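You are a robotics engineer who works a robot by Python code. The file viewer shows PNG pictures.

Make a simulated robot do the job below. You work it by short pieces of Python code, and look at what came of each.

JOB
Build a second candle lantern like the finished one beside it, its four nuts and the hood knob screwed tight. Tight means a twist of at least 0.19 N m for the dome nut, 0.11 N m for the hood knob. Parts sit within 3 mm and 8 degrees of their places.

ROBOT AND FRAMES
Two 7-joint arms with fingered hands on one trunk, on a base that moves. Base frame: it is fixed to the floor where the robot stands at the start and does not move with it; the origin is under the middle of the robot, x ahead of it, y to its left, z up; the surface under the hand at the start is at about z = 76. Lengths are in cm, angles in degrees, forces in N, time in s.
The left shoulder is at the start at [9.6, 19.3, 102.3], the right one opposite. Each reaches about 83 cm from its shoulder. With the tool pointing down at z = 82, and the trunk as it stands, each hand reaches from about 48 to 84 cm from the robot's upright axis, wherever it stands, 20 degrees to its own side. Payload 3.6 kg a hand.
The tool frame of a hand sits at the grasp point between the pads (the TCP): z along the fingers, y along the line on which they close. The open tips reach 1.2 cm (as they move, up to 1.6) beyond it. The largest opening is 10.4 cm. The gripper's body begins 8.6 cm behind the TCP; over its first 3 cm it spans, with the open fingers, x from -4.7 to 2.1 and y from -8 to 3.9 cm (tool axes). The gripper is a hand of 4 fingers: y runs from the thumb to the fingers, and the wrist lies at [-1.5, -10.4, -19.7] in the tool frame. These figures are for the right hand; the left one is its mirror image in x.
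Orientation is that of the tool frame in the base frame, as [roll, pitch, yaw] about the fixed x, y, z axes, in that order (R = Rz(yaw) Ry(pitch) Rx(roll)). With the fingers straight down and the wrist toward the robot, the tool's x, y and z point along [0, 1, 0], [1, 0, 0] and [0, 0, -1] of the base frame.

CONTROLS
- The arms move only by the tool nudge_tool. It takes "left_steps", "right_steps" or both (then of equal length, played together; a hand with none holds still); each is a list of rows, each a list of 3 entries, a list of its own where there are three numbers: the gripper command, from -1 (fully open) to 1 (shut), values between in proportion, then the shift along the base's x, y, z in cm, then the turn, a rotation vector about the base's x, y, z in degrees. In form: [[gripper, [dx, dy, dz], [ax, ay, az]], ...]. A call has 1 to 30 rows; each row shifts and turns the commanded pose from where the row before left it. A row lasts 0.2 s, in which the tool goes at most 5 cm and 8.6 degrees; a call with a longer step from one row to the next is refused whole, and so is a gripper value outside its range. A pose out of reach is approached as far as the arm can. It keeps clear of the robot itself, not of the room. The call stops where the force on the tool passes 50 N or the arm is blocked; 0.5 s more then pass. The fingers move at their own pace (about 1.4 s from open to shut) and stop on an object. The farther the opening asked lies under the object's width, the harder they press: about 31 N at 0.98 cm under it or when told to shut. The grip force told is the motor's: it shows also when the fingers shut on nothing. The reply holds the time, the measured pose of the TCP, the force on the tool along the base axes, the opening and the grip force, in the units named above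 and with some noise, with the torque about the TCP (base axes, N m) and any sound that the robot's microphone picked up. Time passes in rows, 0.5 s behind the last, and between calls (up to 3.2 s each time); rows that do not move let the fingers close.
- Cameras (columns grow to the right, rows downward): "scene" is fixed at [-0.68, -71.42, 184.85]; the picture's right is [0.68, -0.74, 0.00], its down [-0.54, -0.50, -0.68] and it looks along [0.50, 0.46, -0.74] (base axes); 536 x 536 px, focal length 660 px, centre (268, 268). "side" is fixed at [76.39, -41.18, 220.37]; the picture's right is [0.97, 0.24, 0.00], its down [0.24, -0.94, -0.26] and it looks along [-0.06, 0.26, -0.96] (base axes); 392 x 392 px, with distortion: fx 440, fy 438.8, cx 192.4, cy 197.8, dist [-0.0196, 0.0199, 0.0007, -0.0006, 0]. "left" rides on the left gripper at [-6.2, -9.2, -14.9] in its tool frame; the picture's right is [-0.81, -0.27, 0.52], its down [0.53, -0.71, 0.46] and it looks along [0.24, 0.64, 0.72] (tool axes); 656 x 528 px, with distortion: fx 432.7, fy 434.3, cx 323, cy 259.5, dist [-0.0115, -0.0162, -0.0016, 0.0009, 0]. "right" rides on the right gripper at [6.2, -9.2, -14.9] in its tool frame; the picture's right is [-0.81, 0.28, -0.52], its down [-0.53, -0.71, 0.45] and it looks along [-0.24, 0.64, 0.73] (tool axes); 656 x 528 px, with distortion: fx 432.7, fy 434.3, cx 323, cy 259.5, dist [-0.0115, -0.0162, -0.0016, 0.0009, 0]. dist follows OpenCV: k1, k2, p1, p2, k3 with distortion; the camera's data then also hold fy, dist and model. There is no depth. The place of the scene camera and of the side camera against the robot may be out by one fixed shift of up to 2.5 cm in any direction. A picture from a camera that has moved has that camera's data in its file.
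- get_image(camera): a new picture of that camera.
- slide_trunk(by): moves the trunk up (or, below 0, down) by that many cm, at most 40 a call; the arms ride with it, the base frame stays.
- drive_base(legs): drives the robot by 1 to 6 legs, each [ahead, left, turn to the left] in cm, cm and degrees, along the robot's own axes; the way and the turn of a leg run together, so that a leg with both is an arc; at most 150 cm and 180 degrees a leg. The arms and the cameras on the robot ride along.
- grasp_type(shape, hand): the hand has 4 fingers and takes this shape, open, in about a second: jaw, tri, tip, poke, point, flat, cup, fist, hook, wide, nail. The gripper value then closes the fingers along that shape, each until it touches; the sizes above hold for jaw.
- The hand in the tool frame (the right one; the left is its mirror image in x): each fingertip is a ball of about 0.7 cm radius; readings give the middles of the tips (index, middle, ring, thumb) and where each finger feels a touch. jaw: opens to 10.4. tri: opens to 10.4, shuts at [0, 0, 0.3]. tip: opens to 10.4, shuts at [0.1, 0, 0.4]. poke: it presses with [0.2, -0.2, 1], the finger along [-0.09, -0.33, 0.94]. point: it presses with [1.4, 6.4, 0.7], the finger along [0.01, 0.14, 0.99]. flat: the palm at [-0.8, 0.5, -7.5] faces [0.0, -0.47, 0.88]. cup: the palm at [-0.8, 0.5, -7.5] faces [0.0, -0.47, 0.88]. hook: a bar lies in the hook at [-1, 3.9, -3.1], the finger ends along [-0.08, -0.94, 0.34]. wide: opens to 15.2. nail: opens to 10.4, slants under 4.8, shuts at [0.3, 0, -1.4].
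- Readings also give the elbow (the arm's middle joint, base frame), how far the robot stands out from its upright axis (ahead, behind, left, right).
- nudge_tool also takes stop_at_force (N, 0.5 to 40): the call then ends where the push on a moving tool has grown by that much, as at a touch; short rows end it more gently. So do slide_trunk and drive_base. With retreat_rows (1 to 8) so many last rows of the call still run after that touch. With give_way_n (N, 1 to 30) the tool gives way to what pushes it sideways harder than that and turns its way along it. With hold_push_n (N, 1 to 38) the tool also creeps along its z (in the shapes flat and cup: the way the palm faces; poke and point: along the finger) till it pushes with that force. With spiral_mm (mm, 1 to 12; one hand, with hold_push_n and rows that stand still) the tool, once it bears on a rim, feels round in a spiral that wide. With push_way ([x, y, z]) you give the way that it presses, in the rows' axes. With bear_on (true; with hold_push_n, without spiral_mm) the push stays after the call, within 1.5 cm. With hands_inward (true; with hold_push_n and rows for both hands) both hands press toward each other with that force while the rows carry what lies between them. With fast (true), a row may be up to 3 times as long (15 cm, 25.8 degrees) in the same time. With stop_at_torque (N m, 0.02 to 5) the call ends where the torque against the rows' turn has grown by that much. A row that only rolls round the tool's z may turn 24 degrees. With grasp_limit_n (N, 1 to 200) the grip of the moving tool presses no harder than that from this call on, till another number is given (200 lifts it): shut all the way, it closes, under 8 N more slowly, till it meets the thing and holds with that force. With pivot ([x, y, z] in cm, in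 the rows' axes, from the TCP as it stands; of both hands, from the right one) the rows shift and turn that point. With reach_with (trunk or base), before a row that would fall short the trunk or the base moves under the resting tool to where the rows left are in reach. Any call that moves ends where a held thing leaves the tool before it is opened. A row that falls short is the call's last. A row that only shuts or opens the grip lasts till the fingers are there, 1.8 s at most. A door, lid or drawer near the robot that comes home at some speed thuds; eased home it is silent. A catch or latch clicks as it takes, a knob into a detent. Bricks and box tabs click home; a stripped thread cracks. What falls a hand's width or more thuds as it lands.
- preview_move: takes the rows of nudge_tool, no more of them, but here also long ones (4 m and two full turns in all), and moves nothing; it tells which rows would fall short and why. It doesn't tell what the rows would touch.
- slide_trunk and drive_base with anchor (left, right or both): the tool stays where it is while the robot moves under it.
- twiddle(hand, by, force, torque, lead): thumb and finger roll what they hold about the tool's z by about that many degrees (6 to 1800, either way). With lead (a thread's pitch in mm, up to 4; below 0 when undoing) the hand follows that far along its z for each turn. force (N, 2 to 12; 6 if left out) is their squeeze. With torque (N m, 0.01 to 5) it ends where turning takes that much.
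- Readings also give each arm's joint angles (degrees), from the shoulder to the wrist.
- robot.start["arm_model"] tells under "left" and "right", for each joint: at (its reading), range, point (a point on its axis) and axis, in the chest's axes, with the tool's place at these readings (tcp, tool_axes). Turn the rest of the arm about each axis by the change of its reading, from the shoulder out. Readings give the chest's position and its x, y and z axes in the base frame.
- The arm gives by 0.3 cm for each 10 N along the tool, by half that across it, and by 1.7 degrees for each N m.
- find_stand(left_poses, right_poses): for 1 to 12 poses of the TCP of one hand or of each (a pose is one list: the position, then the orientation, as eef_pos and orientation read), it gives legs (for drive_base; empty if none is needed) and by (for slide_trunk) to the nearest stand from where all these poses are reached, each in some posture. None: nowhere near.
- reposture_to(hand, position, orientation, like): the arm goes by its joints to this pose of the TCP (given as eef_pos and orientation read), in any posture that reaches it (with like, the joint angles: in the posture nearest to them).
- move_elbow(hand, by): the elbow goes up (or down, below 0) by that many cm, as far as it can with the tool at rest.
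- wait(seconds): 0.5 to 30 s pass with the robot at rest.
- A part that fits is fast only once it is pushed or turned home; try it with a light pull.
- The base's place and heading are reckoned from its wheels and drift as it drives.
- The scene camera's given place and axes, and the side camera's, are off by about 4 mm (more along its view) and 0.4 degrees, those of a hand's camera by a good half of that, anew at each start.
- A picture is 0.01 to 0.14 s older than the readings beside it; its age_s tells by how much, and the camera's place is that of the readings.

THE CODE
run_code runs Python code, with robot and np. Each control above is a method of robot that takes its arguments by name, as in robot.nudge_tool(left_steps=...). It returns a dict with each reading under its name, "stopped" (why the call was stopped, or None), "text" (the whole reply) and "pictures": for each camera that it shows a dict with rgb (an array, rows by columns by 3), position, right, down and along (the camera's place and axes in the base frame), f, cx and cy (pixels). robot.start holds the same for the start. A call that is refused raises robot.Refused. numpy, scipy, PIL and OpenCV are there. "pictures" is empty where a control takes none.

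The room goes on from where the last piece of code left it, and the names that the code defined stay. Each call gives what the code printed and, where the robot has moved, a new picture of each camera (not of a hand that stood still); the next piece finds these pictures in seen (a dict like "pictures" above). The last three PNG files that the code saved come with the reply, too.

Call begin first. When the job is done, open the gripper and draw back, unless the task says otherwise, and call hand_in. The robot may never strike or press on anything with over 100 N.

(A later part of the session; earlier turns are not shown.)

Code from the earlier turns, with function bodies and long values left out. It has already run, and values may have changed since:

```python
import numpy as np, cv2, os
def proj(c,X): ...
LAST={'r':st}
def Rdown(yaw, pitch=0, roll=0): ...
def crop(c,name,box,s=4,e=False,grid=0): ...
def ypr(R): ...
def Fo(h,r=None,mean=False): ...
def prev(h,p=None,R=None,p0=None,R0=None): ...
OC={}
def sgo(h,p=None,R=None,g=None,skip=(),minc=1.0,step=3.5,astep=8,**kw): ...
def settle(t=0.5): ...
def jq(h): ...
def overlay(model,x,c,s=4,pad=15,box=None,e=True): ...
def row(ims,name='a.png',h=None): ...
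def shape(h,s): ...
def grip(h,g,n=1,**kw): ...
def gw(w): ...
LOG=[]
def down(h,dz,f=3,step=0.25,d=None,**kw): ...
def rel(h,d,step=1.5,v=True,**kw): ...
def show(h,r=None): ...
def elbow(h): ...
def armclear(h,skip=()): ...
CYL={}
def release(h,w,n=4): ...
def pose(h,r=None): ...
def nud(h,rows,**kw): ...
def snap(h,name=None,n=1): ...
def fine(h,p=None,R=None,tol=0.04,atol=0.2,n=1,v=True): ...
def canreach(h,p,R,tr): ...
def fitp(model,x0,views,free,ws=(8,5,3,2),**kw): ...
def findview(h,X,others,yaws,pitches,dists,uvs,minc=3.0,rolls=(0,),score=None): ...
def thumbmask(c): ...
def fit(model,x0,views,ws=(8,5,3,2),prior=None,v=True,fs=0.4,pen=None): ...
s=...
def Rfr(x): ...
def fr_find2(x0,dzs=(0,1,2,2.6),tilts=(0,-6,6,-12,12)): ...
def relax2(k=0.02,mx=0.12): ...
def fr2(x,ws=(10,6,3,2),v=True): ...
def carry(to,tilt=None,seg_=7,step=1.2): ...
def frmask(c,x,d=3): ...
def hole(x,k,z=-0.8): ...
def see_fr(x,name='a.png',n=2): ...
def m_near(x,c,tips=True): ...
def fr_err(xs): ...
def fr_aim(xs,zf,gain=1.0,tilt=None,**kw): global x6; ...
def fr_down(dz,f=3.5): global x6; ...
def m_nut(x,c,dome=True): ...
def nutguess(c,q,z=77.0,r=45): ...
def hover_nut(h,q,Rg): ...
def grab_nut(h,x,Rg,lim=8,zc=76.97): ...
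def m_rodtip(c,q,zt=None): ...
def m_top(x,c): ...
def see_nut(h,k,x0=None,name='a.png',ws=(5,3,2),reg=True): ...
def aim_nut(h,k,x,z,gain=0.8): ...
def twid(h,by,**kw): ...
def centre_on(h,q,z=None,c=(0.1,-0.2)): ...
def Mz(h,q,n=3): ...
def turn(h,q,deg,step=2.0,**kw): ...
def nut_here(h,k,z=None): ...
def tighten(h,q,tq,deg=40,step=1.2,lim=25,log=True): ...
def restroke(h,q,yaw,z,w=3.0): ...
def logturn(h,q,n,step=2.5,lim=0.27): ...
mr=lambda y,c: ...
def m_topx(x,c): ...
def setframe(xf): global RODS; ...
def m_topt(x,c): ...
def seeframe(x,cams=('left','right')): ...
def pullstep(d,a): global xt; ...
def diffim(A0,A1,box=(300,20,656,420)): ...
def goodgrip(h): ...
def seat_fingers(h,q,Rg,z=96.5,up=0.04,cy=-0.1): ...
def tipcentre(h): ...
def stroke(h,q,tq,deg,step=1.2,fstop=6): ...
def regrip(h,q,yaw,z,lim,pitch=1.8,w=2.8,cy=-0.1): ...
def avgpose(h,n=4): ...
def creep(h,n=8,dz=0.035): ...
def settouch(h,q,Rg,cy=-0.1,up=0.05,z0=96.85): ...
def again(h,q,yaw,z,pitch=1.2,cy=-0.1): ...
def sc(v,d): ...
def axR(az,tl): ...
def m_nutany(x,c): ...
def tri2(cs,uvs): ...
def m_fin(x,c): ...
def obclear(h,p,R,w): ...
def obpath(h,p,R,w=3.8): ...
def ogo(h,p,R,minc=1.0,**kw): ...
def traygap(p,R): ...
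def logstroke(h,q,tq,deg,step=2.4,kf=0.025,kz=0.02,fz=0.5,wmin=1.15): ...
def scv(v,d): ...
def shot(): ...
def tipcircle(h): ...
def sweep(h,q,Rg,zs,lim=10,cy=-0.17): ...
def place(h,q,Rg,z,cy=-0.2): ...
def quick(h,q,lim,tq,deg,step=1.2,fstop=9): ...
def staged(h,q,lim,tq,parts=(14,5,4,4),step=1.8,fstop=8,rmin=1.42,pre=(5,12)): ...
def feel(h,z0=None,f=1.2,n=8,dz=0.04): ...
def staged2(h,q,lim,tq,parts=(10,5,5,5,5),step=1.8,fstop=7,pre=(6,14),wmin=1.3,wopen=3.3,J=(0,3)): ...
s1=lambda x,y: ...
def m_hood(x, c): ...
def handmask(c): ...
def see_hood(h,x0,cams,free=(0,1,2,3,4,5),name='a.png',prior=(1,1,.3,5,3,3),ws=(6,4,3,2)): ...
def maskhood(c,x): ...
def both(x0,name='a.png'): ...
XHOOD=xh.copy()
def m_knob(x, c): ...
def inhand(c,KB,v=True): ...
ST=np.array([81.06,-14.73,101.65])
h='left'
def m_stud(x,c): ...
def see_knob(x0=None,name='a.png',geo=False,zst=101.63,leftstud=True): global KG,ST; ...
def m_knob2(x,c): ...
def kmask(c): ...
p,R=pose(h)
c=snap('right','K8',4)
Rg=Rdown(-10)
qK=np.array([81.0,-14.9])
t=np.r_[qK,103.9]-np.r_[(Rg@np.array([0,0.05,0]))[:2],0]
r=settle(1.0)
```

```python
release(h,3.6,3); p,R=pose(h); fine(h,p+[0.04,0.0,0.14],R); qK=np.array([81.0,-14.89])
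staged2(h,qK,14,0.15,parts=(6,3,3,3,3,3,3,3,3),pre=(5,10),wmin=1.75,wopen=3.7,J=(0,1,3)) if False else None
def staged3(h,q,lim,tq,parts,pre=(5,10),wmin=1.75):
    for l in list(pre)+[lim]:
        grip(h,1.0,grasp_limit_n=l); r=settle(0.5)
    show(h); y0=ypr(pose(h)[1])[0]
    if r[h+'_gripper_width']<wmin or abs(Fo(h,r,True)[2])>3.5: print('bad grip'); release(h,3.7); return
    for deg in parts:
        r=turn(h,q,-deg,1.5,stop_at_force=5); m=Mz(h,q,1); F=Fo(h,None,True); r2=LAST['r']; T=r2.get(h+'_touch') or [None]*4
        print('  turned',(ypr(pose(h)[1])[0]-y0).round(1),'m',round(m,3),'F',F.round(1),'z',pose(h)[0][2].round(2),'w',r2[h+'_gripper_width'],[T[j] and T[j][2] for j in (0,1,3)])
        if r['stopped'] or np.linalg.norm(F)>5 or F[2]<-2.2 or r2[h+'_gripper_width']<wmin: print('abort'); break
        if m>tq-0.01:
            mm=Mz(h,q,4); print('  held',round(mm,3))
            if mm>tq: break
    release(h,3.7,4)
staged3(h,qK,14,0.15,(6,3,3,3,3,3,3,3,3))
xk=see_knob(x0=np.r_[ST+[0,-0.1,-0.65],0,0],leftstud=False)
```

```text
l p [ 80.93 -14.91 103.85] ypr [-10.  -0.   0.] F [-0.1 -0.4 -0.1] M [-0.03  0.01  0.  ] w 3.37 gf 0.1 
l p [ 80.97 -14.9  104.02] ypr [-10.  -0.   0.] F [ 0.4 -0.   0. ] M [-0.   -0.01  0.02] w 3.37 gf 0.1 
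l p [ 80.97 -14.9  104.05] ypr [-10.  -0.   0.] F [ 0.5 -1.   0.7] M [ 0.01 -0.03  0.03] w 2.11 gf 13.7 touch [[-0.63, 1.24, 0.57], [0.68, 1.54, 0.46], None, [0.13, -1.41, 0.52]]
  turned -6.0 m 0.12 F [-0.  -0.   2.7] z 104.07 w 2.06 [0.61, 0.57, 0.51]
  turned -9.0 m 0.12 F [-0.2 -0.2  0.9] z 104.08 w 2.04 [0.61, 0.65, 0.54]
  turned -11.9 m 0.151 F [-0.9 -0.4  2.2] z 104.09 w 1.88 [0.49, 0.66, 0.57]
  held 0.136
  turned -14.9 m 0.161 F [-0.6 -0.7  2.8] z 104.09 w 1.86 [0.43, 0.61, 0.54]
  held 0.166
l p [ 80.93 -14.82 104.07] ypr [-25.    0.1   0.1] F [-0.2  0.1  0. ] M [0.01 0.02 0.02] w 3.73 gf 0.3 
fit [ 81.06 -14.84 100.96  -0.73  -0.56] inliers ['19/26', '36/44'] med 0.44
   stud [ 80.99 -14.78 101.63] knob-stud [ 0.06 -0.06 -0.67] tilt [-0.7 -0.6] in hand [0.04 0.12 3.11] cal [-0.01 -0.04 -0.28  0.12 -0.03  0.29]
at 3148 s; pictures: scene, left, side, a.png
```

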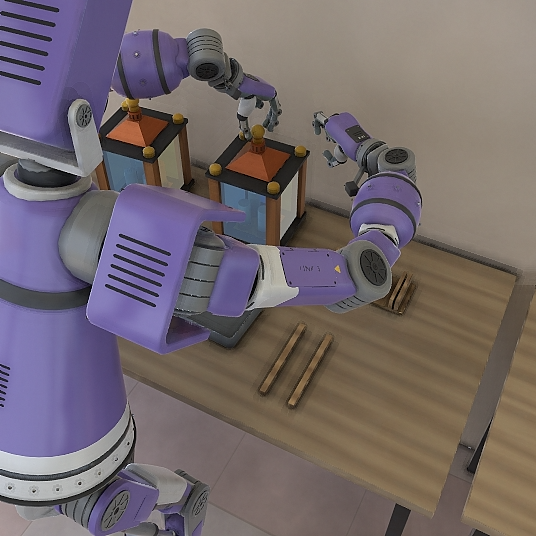

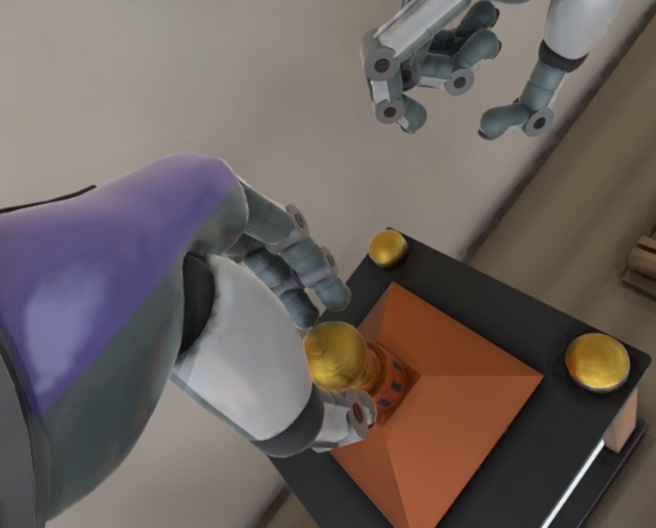

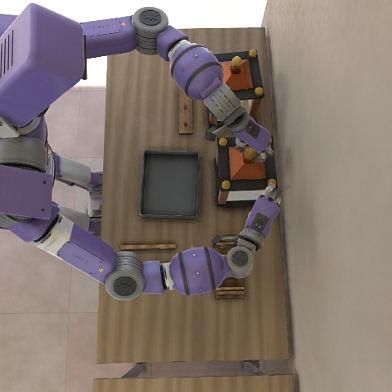

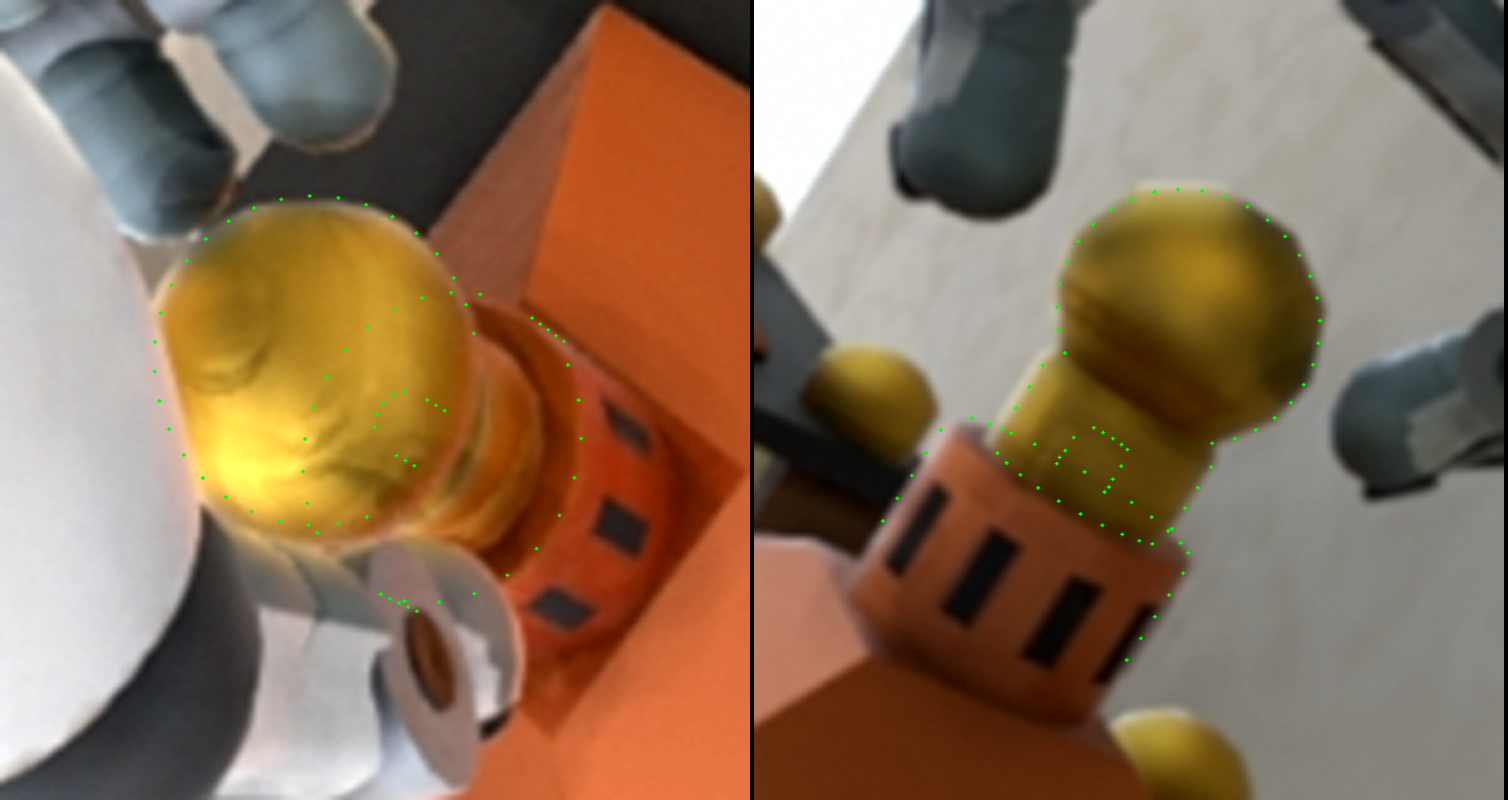

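```python
release(h,4.4,2); rel(h,[0,0,2.0],v=False,stop_at_force=2); rel(h,[0,0,3.0],v=False)
CYL['knob']=(81.0,-14.85,1.45,104.8)
sgo(h,[78.5,-7,108],Rdown(-12),minc=0.8,step=1.5); print(armclear(h),jq(h)); settle()
cs=[thumbmask(snap('left','F0',3)),thumbmask(snap('right','F1',3))]
for c in cs: c['nostud']=True
xh=fitp(m_hood,XHOOD,cs,[0,1,2,3,4,5],ws=(6,4,3,2)); ds=[maskhood(c,xh) for c in cs]; f=fit(m_topx,[81.1,-14.8,95.3,1.3],ds,ws=(6,4,3,2),prior=[1,1,.3,3])
print('hood-frame',(xh[:3]-f[:3]).round(2),'yaw',(xh[3]-f[3]).round(2))
c=cs[0]
xh1=fitp(m_hood,xh,[c],[0,1,3],ws=(4,3,2)); f1=fitp(m_topx,f,[maskhood(c,xh1)],[0,1,3],ws=(4,3,2)); print('left only',(xh1[:3]-f1[:3]).round(2),(xh1[3]-f1[3]).round(2))
row([overlay(lambda y,cc:m_hood(y,cc)+m_topx(f1,cc),xh1,c,2,pad=15)],'a.png')
```

```text
l p [ 80.93 -14.82 104.07] ypr [-25.    0.1   0.1] F [ 0.4  0.1 -0.3] M [-0.01  0.03  0.  ] w 4.39 gf 0.1 
l p [ 78.48  -6.98 107.97] ypr [-12.  -0.   0.] F [-0.2 -0.1  0.4] M [ 0.03 -0.03 -0.02] w 4.39 gf 0.0 
(20.0, 'finknob') [100.1  34.  -75.   95.5  56.7 -75.9  48.4]
fit [ 81.08 -14.73  95.61   0.84  -0.05   0.46] inliers ['61/107', '48/62'] med 0.63
fit [ 81.15 -14.72  95.31   1.54] inliers ['54/54', '17/28'] med 0.19
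hood-frame [-0.07 -0.01  0.3 ] yaw -0.7
fit [ 81.08 -14.68   0.9 ] inliers ['64/107'] med 0.79
fit [ 81.15 -14.74   1.55] inliers ['54/54'] med 0.19
left only [-0.07  0.05  0.3 ] -0.65
at 3154 s; pictures: scene, left, side, a.png
```

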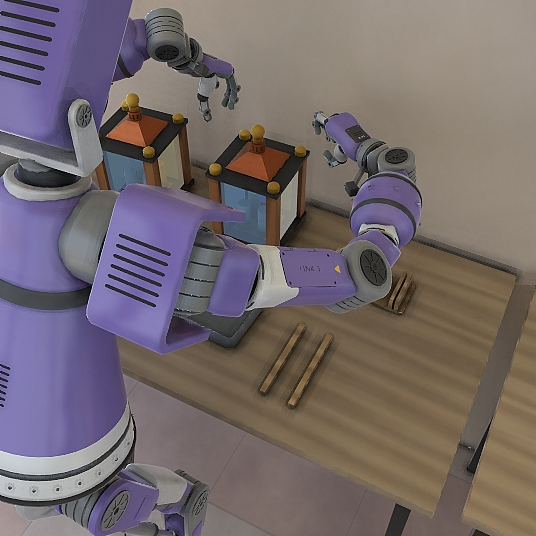

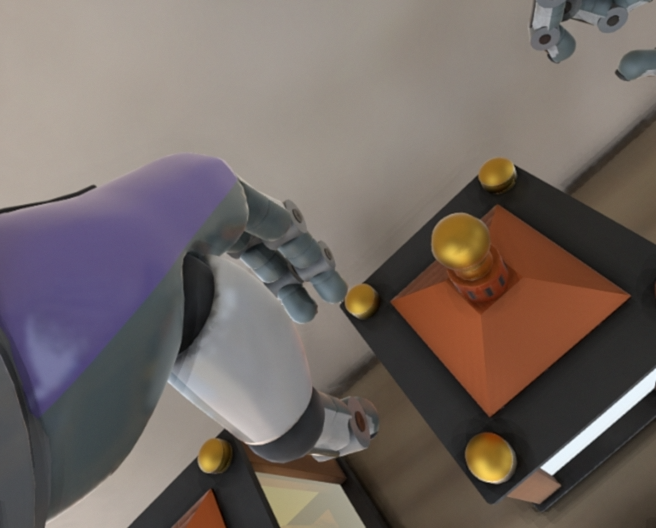

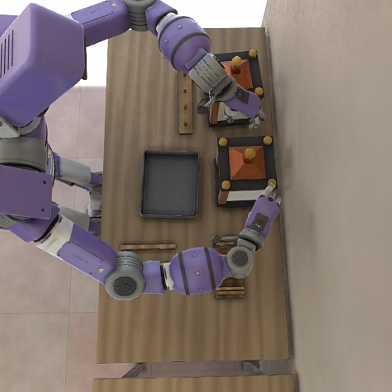

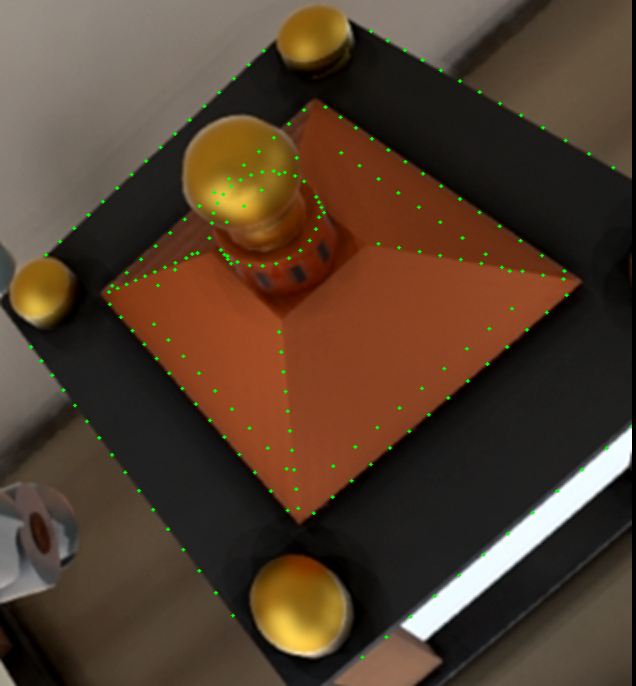

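```python
sgo('right',[76,-36,106],Rdown(45,30),step=2.5); print(jq('right'),armclear('right'))
sgo('left',[64,2,108],Rdown(-20),step=2.5); print(jq('left'),elbow('left'),armclear('left'))
L=findview('right',[80,0,88],[pose('left')],[-15,0,15,30,45],[20,35,50],[45,52,58],[(170,250),(170,330)],minc=3.5,score=lambda v,d:40*abs(abs(v[2])-0.3)+25*abs(v[1]))
n=0;L2=[]
for l in L:
    if canreach('right',l[1],l[2],23.6):
        print(round(l[0],1),l[1].round(1),l[3],(l[1]+l[2]@OC['right']).round(1),prev('right',l[1],l[2])[:22]); n+=1; L2.append(l)
        if n>7: break
```

```text
r p [ 76.03 -36.01 106.04] ypr [45.1 30.  -0. ] F [-0.6  0.2 -0.3] M [-0.01 -0.05  0.  ] w 3.22 gf 0.2 
[ 69.1  66.5 -53.7  99.9 107.3 -29.6 -35.1] (30.2, 'wall')
l p [ 64.05   2.02 107.96] ypr [-20.   0.   0.] F [ 0.5 -0.   0.3] M [-0.01 -0.01  0.02] w 4.39 gf 0.0 
[ 94.3  64.6 -70.2 130.7  63.6 -72.9  46.7] [ 40.15  31.27 122.92] (27.6, 'finknob')
1.8 [54.1 -4.3 98.1] (0, 50, 0, 45, (170, 330), 15.5, 9.1) [ 36.8   1.8 100.6] every row is in reach

1.8 [ 47.4  -4.1 100. ] (0, 50, 0, 52, (170, 330), 17.4, 13.0) [ 30.1   2.1 102.6] right hand would fall 
1.8 [ 41.6  -3.8 101.7] (0, 50, 0, 58, (170, 330), 20.1, 16.9) [ 24.4   2.3 104.2] right hand would fall 
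4.8 [54.6 -8.5 98.6] (0, 35, 0, 45, (170, 250), 15.4, 11.3) [ 38.6  -2.3 105.5] every row is in reach

4.8 [ 48.2  -8.8 101.3] (0, 35, 0, 52, (170, 250), 19.1, 14.3) [ 32.2  -2.7 108.2] right hand would fall 
4.8 [ 42.7  -9.2 103.6] (0, 35, 0, 58, (170, 250), 22.2, 15.3) [ 26.6  -3.  110.5] right hand would fall 
6.0 [ 56.1 -10.9  98.1] (15, 50, 0, 45, (170, 330), 14.5, 13.3) [ 37.8  -9.4 100.6] every row is in reach

6.0 [ 49.6 -12.4 100. ] (15, 50, 0, 52, (170, 330), 17.4, 16.8) [ 31.3 -10.9 102.6] right hand would fall
at 3158 s; pictures: scene, right, left, side
```

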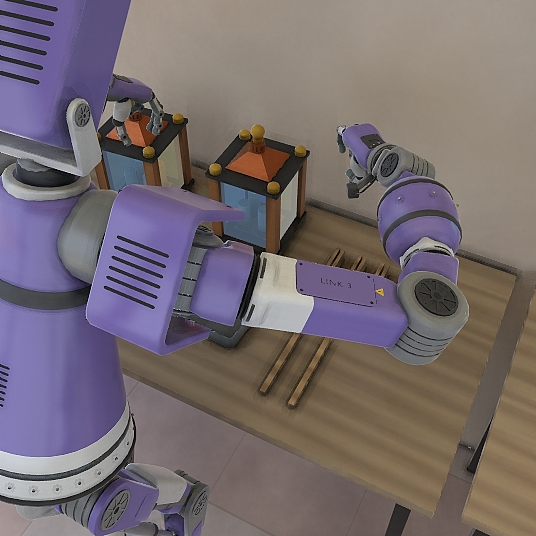

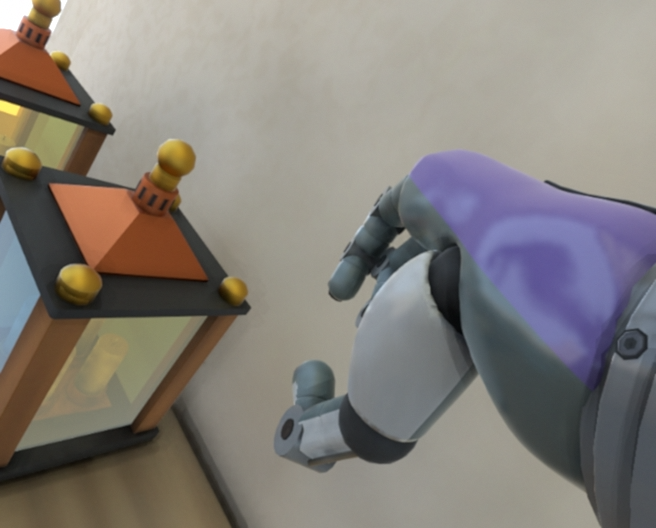

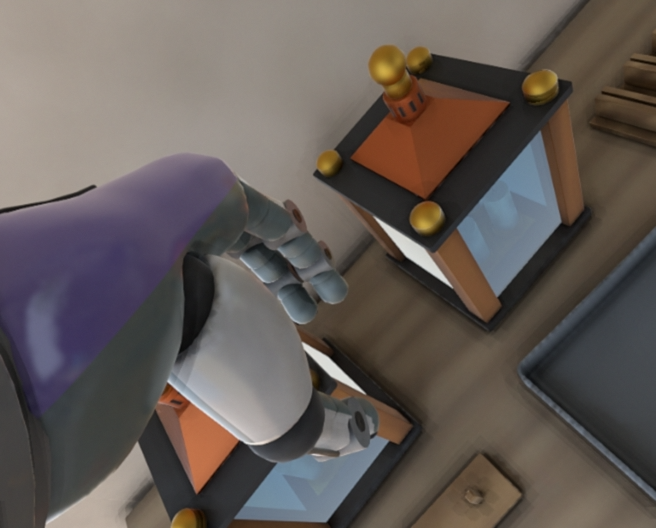

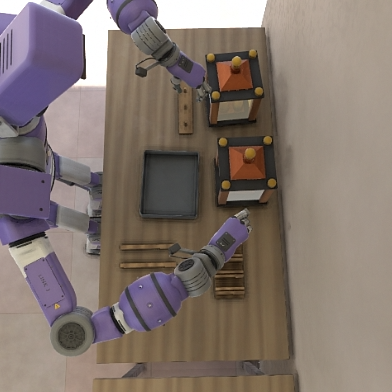

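```python
sgo('left',[61,20,112],Rdown(-25),step=2.5); print(jq('left'),elbow('left'),armclear('left'))
sgo('right',[66,-24,104],Rdown(25,35),step=2.5); print(jq('right'),armclear('right'))
sgo('right',[58,-11,100],Rdown(13,46),step=2.5); print(jq('right'),armclear('right'),elbow('right')); settle()
c=snap('right','FIN',4)
from PIL import Image
im=Image.fromarray(c['rgb']); up=proj(c,np.array([[80,0,80.],[80,0,100.]])); d=up[1]-up[0]; ang=np.degrees(np.arctan2(d[0],-d[1]))
im.resize((1312,1056),Image.BICUBIC).rotate(ang,Image.BICUBIC,center=(360,600)).crop((0,150,900,1000)).save('a.png')
```

```text
l p [ 61.05  19.93 112.02] ypr [-24.9   0.   -0.1] F [ 0.3 -1.1  0.3] M [-0.03  0.03  0.01] w 4.39 gf 0.1 
[ 92.1  93.2 -63.  119.2  95.3 -61.9   2. ] [ 25.7   35.63 126.71] (35.2, 'finknob')
r p [ 66.   -23.98 103.99] ypr [25.  35.1 -0. ] F [ 0.4  0.5 -0.5] M [ 0.01 -0.   -0.02] w 3.22 gf 0.1 
[ 39.4  53.5 -41.5 138.7   5.6 -50.8  51.4] (25.7, 'table')
r p [ 58.   -10.98 100.  ] ypr [13.1 46.  -0.1] F [-0.9  0.4  0.4] M [ 0.01  0.01 -0.02] w 3.22 gf 0.0 
[ 20.2  19.3 -61.6 133.8 -54.  -63.8  55. ] (14.5, 'table') [ 27.02 -41.96  95.5 ]
at 3164 s; pictures: scene, right, left, side, a.png
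```

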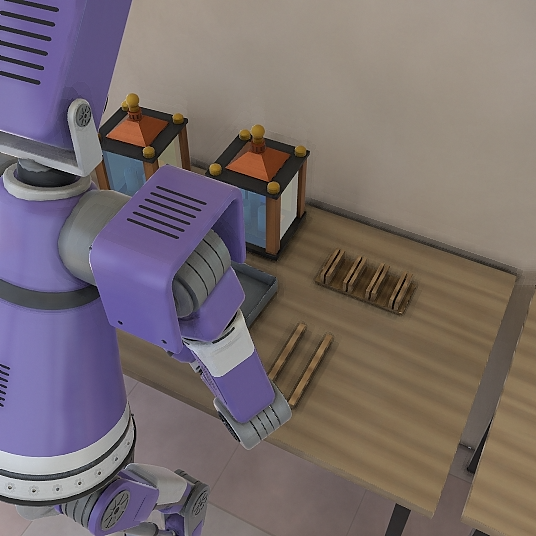

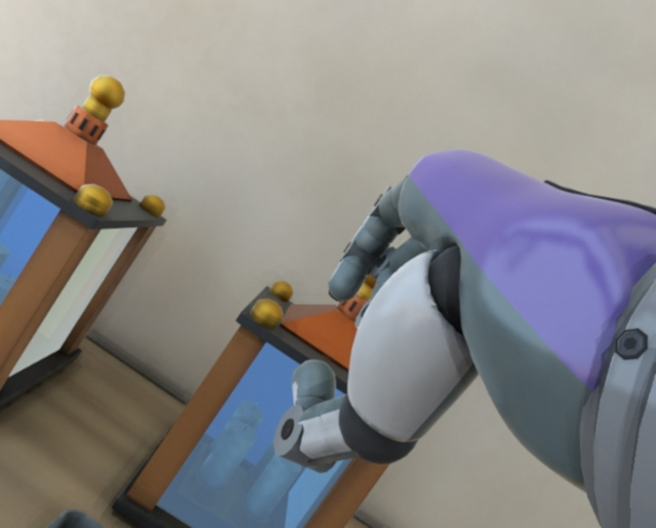

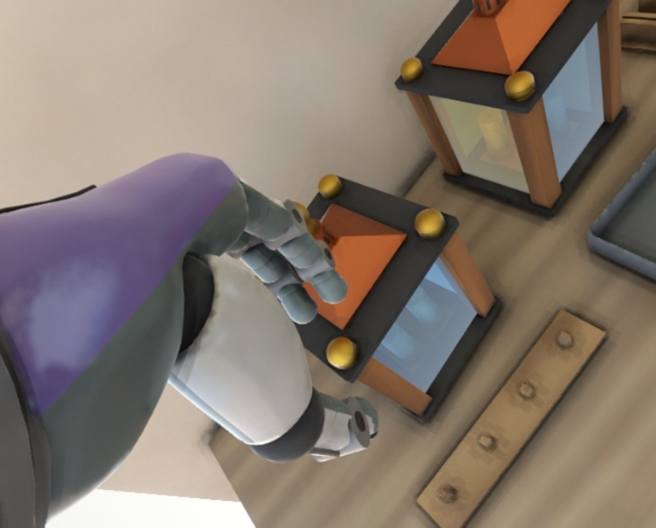

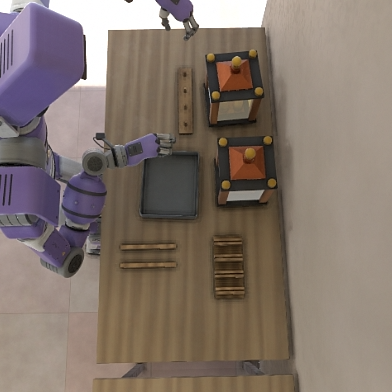

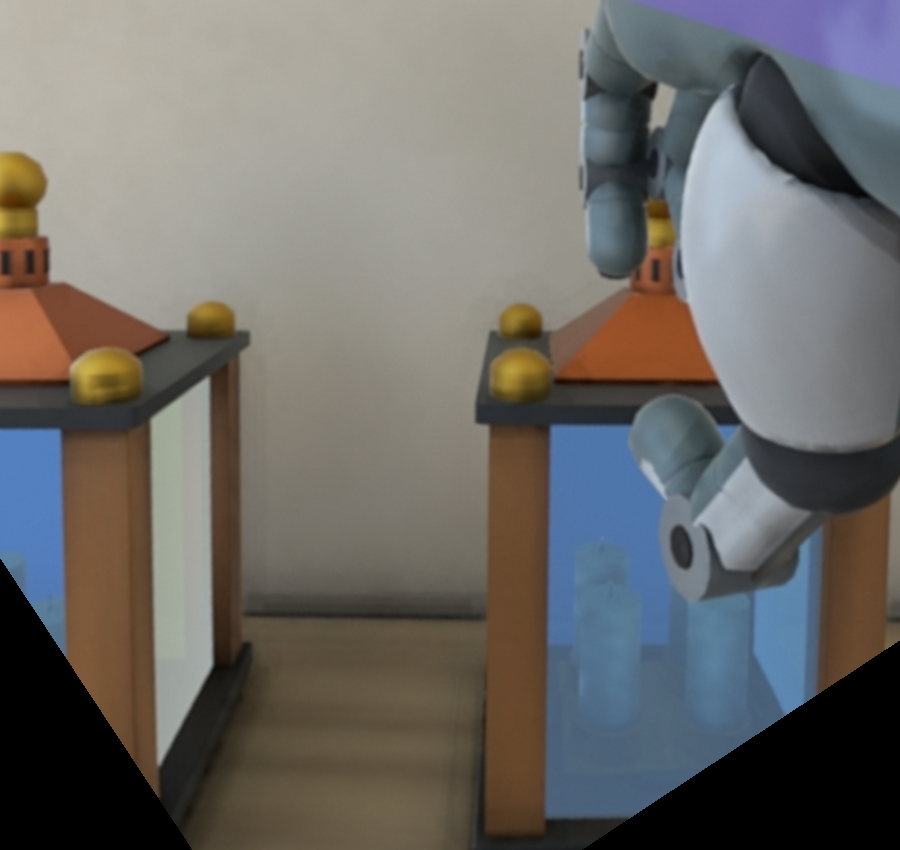

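```python
sgo('right',[62,-30,106],Rdown(22,28),step=2.5); print(jq('right'),armclear('right'))
sgo('left',[58,24,112],Rdown(-25),step=2.5)
shape('right','jaw'); shape('left','jaw'); r=settle(2.0); show('right'); show('left')
print([l for t in LOG[-400:] for l in t.split('\n') if 'sound' in l.lower() or 'crack' in l.lower() or 'thud' in l.lower()])
c=snap('scene',None,3); s=snap('side',None,3)
row([crop(c,None,[85,80,325,290],4,False),crop(s,None,[170,30,300,240],4,False)],'a.png')
```

```text
Traceback (most recent call last):
  File "code401", line 1, in <module>
    sgo('right',[62,-30,106],Rdown(22,28),step=2.5); print(jq('right'),armclear('right'))
    ~~~^^^^^^^^^^^^^^^^^^^^^^^^^^^^^^^^^^^^^^^^^^^^
  File "code13", line 80, in sgo
    if not t.startswith('every row is in reach'): raise RuntimeError('reach: '+t[:700])
                                                  ^^^^^^^^^^^^^^^^^^^^^^^^^^^^^^^^^^^^^
RuntimeError: reach: right hand would fall short: row 1, 2, 3 (row 1: joint 4 at its end (1 is at the shoulder); short by 0.8 cm and 1.0 degrees; the last pose is in reach with the trunk moved by 5.0 cm; with reach_with the robot looks for a place from which the rows are in reach)
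right fingertips at the last pose, as now bent (base frame): [[68.9, -11.3, 108.2], [66.2, -14.6, 110.0], [66.7, -16.3, 110.6], [65.3, -14.0, 106.1]]
at 3164 s; pictures: scene, side
```

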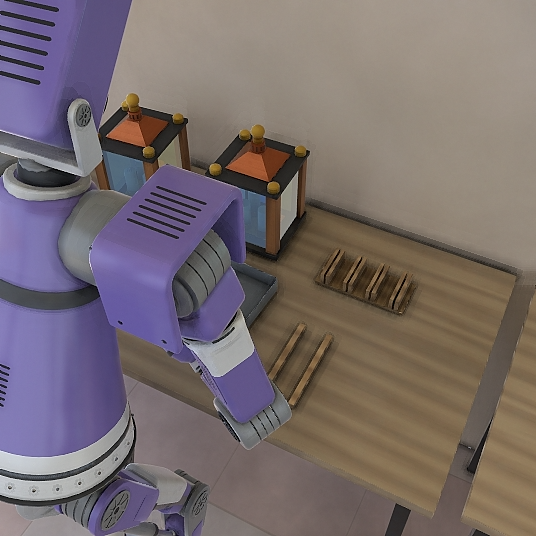

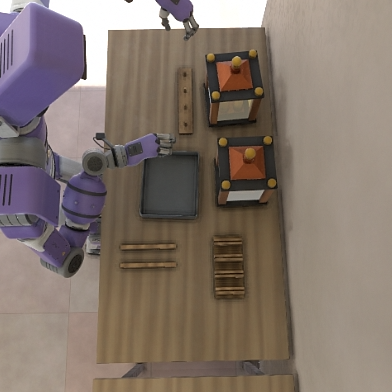

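```python
sgo('right',[66,-24,104],Rdown(25,35),step=2.5); print(jq('right'),armclear('right'))
sgo('right',[67,-42,106],Rdown(20,25),step=2.5); print(jq('right'),armclear('right'))
sgo('left',[60,26,113],Rdown(-25),step=2.5)
shape('right','jaw'); shape('left','jaw'); r=settle(2.0); show('right'); show('left')
print([l for t in LOG[-400:] for l in t.split('\n') if 'sound' in l.lower() or 'crack' in l.lower() or 'thud' in l.lower()])
c=snap('scene',None,3); s=snap('side',None,3)
row([crop(c,None,[85,80,325,290],4,False),crop(s,None,[170,30,300,240],4,False)],'a.png')
```

```text
r p [ 65.97 -24.08 104.  ] ypr [25.  35.   0.1] F [ 0.3 -0.9 -0.9] M [-0.04  0.01 -0.01] w 3.22 gf 0.0 
[ 39.   53.8 -40.6 139.2   6.3 -51.   51. ] (25.9, 'table')
r p [ 67.02 -41.98 106.  ] ypr [19.9 25.   0.1] F [-0.5 -0.9  0.4] M [-0.01  0.02  0.02] w 3.22 gf 0.2 
[ 36.1  91.2 -32.  129.4  35.6 -24.8  53.3] (39.0, 'st1')
l p [ 59.95  26.02 113.  ] ypr [-25.    0.    0.1] F [0.1 0.4 0.7] M [-0.01  0.03 -0.01] w 4.39 gf 0.1 
r p [ 67.02 -41.98 106.  ] ypr [19.9 25.   0.1] F [-0.   0.  -0.1] M [ 0.02  0.   -0.01] w 9.75 gf 0.2 
l p [ 59.95  26.02 113.  ] ypr [-25.    0.    0.1] F [-0.1 -0.   0.1] M [ 0.03 -0.02  0.02] w 10.13 gf 0.1 
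[]
at 3173 s; pictures: scene, right, left, side, a.png
```

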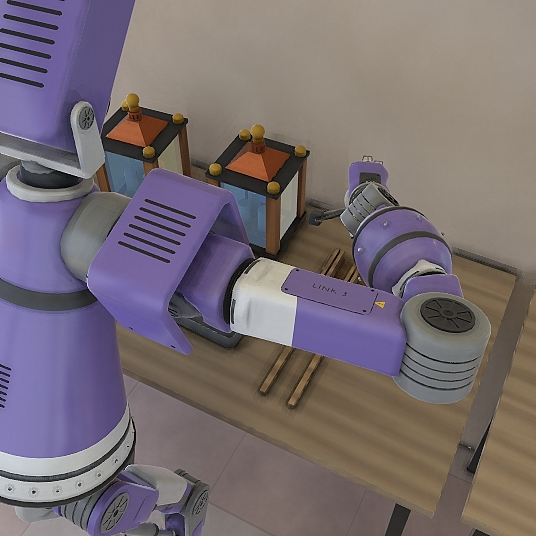

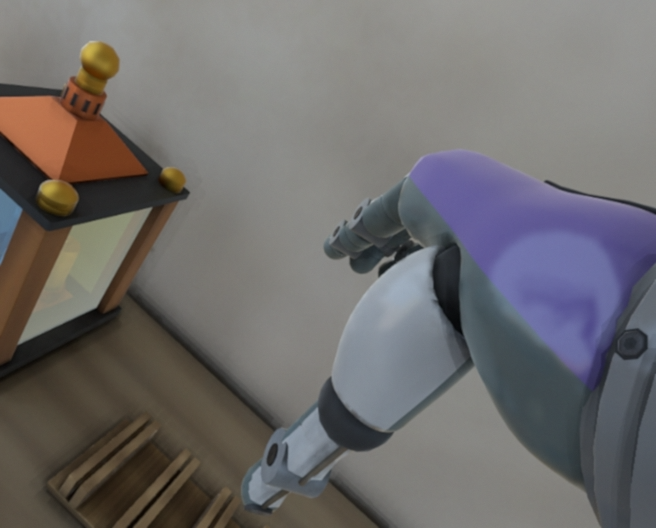

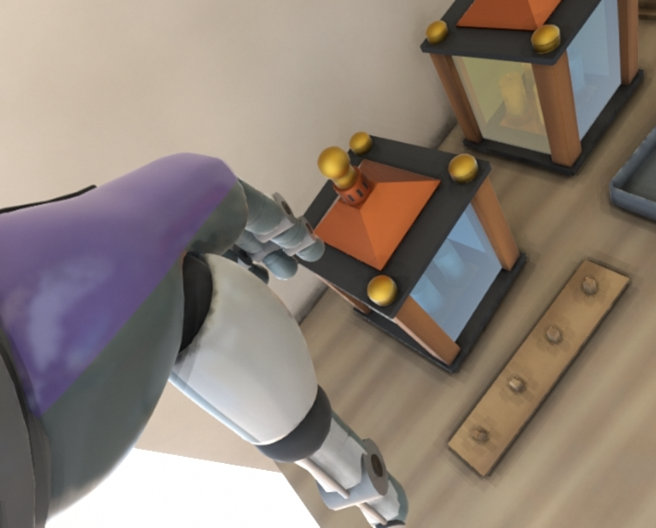

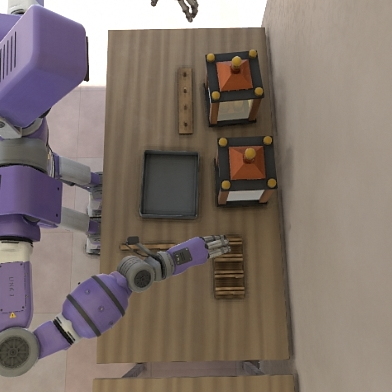

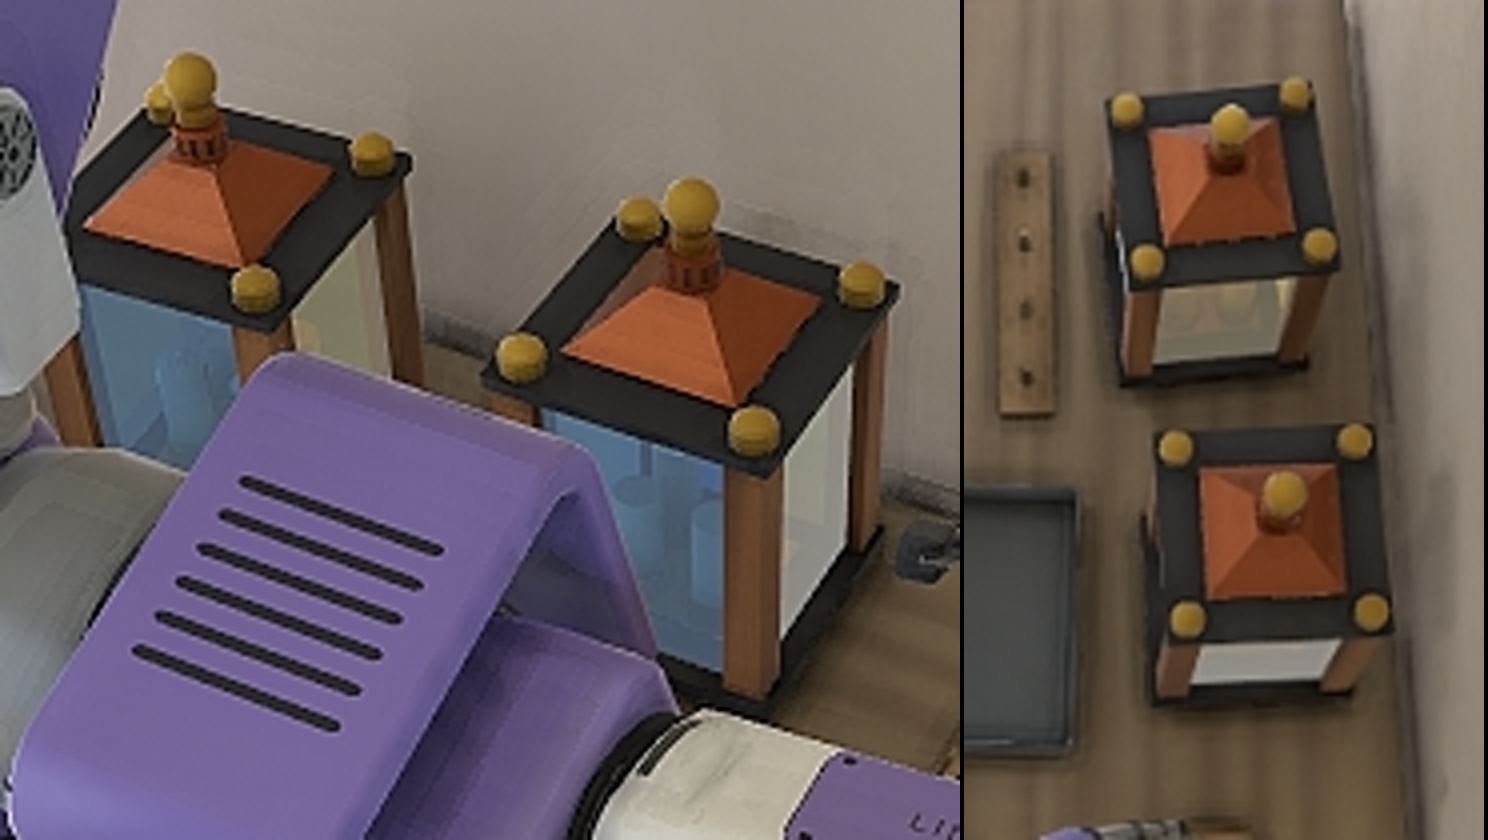

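Request:
hand_in()

```text
Handed in.
```

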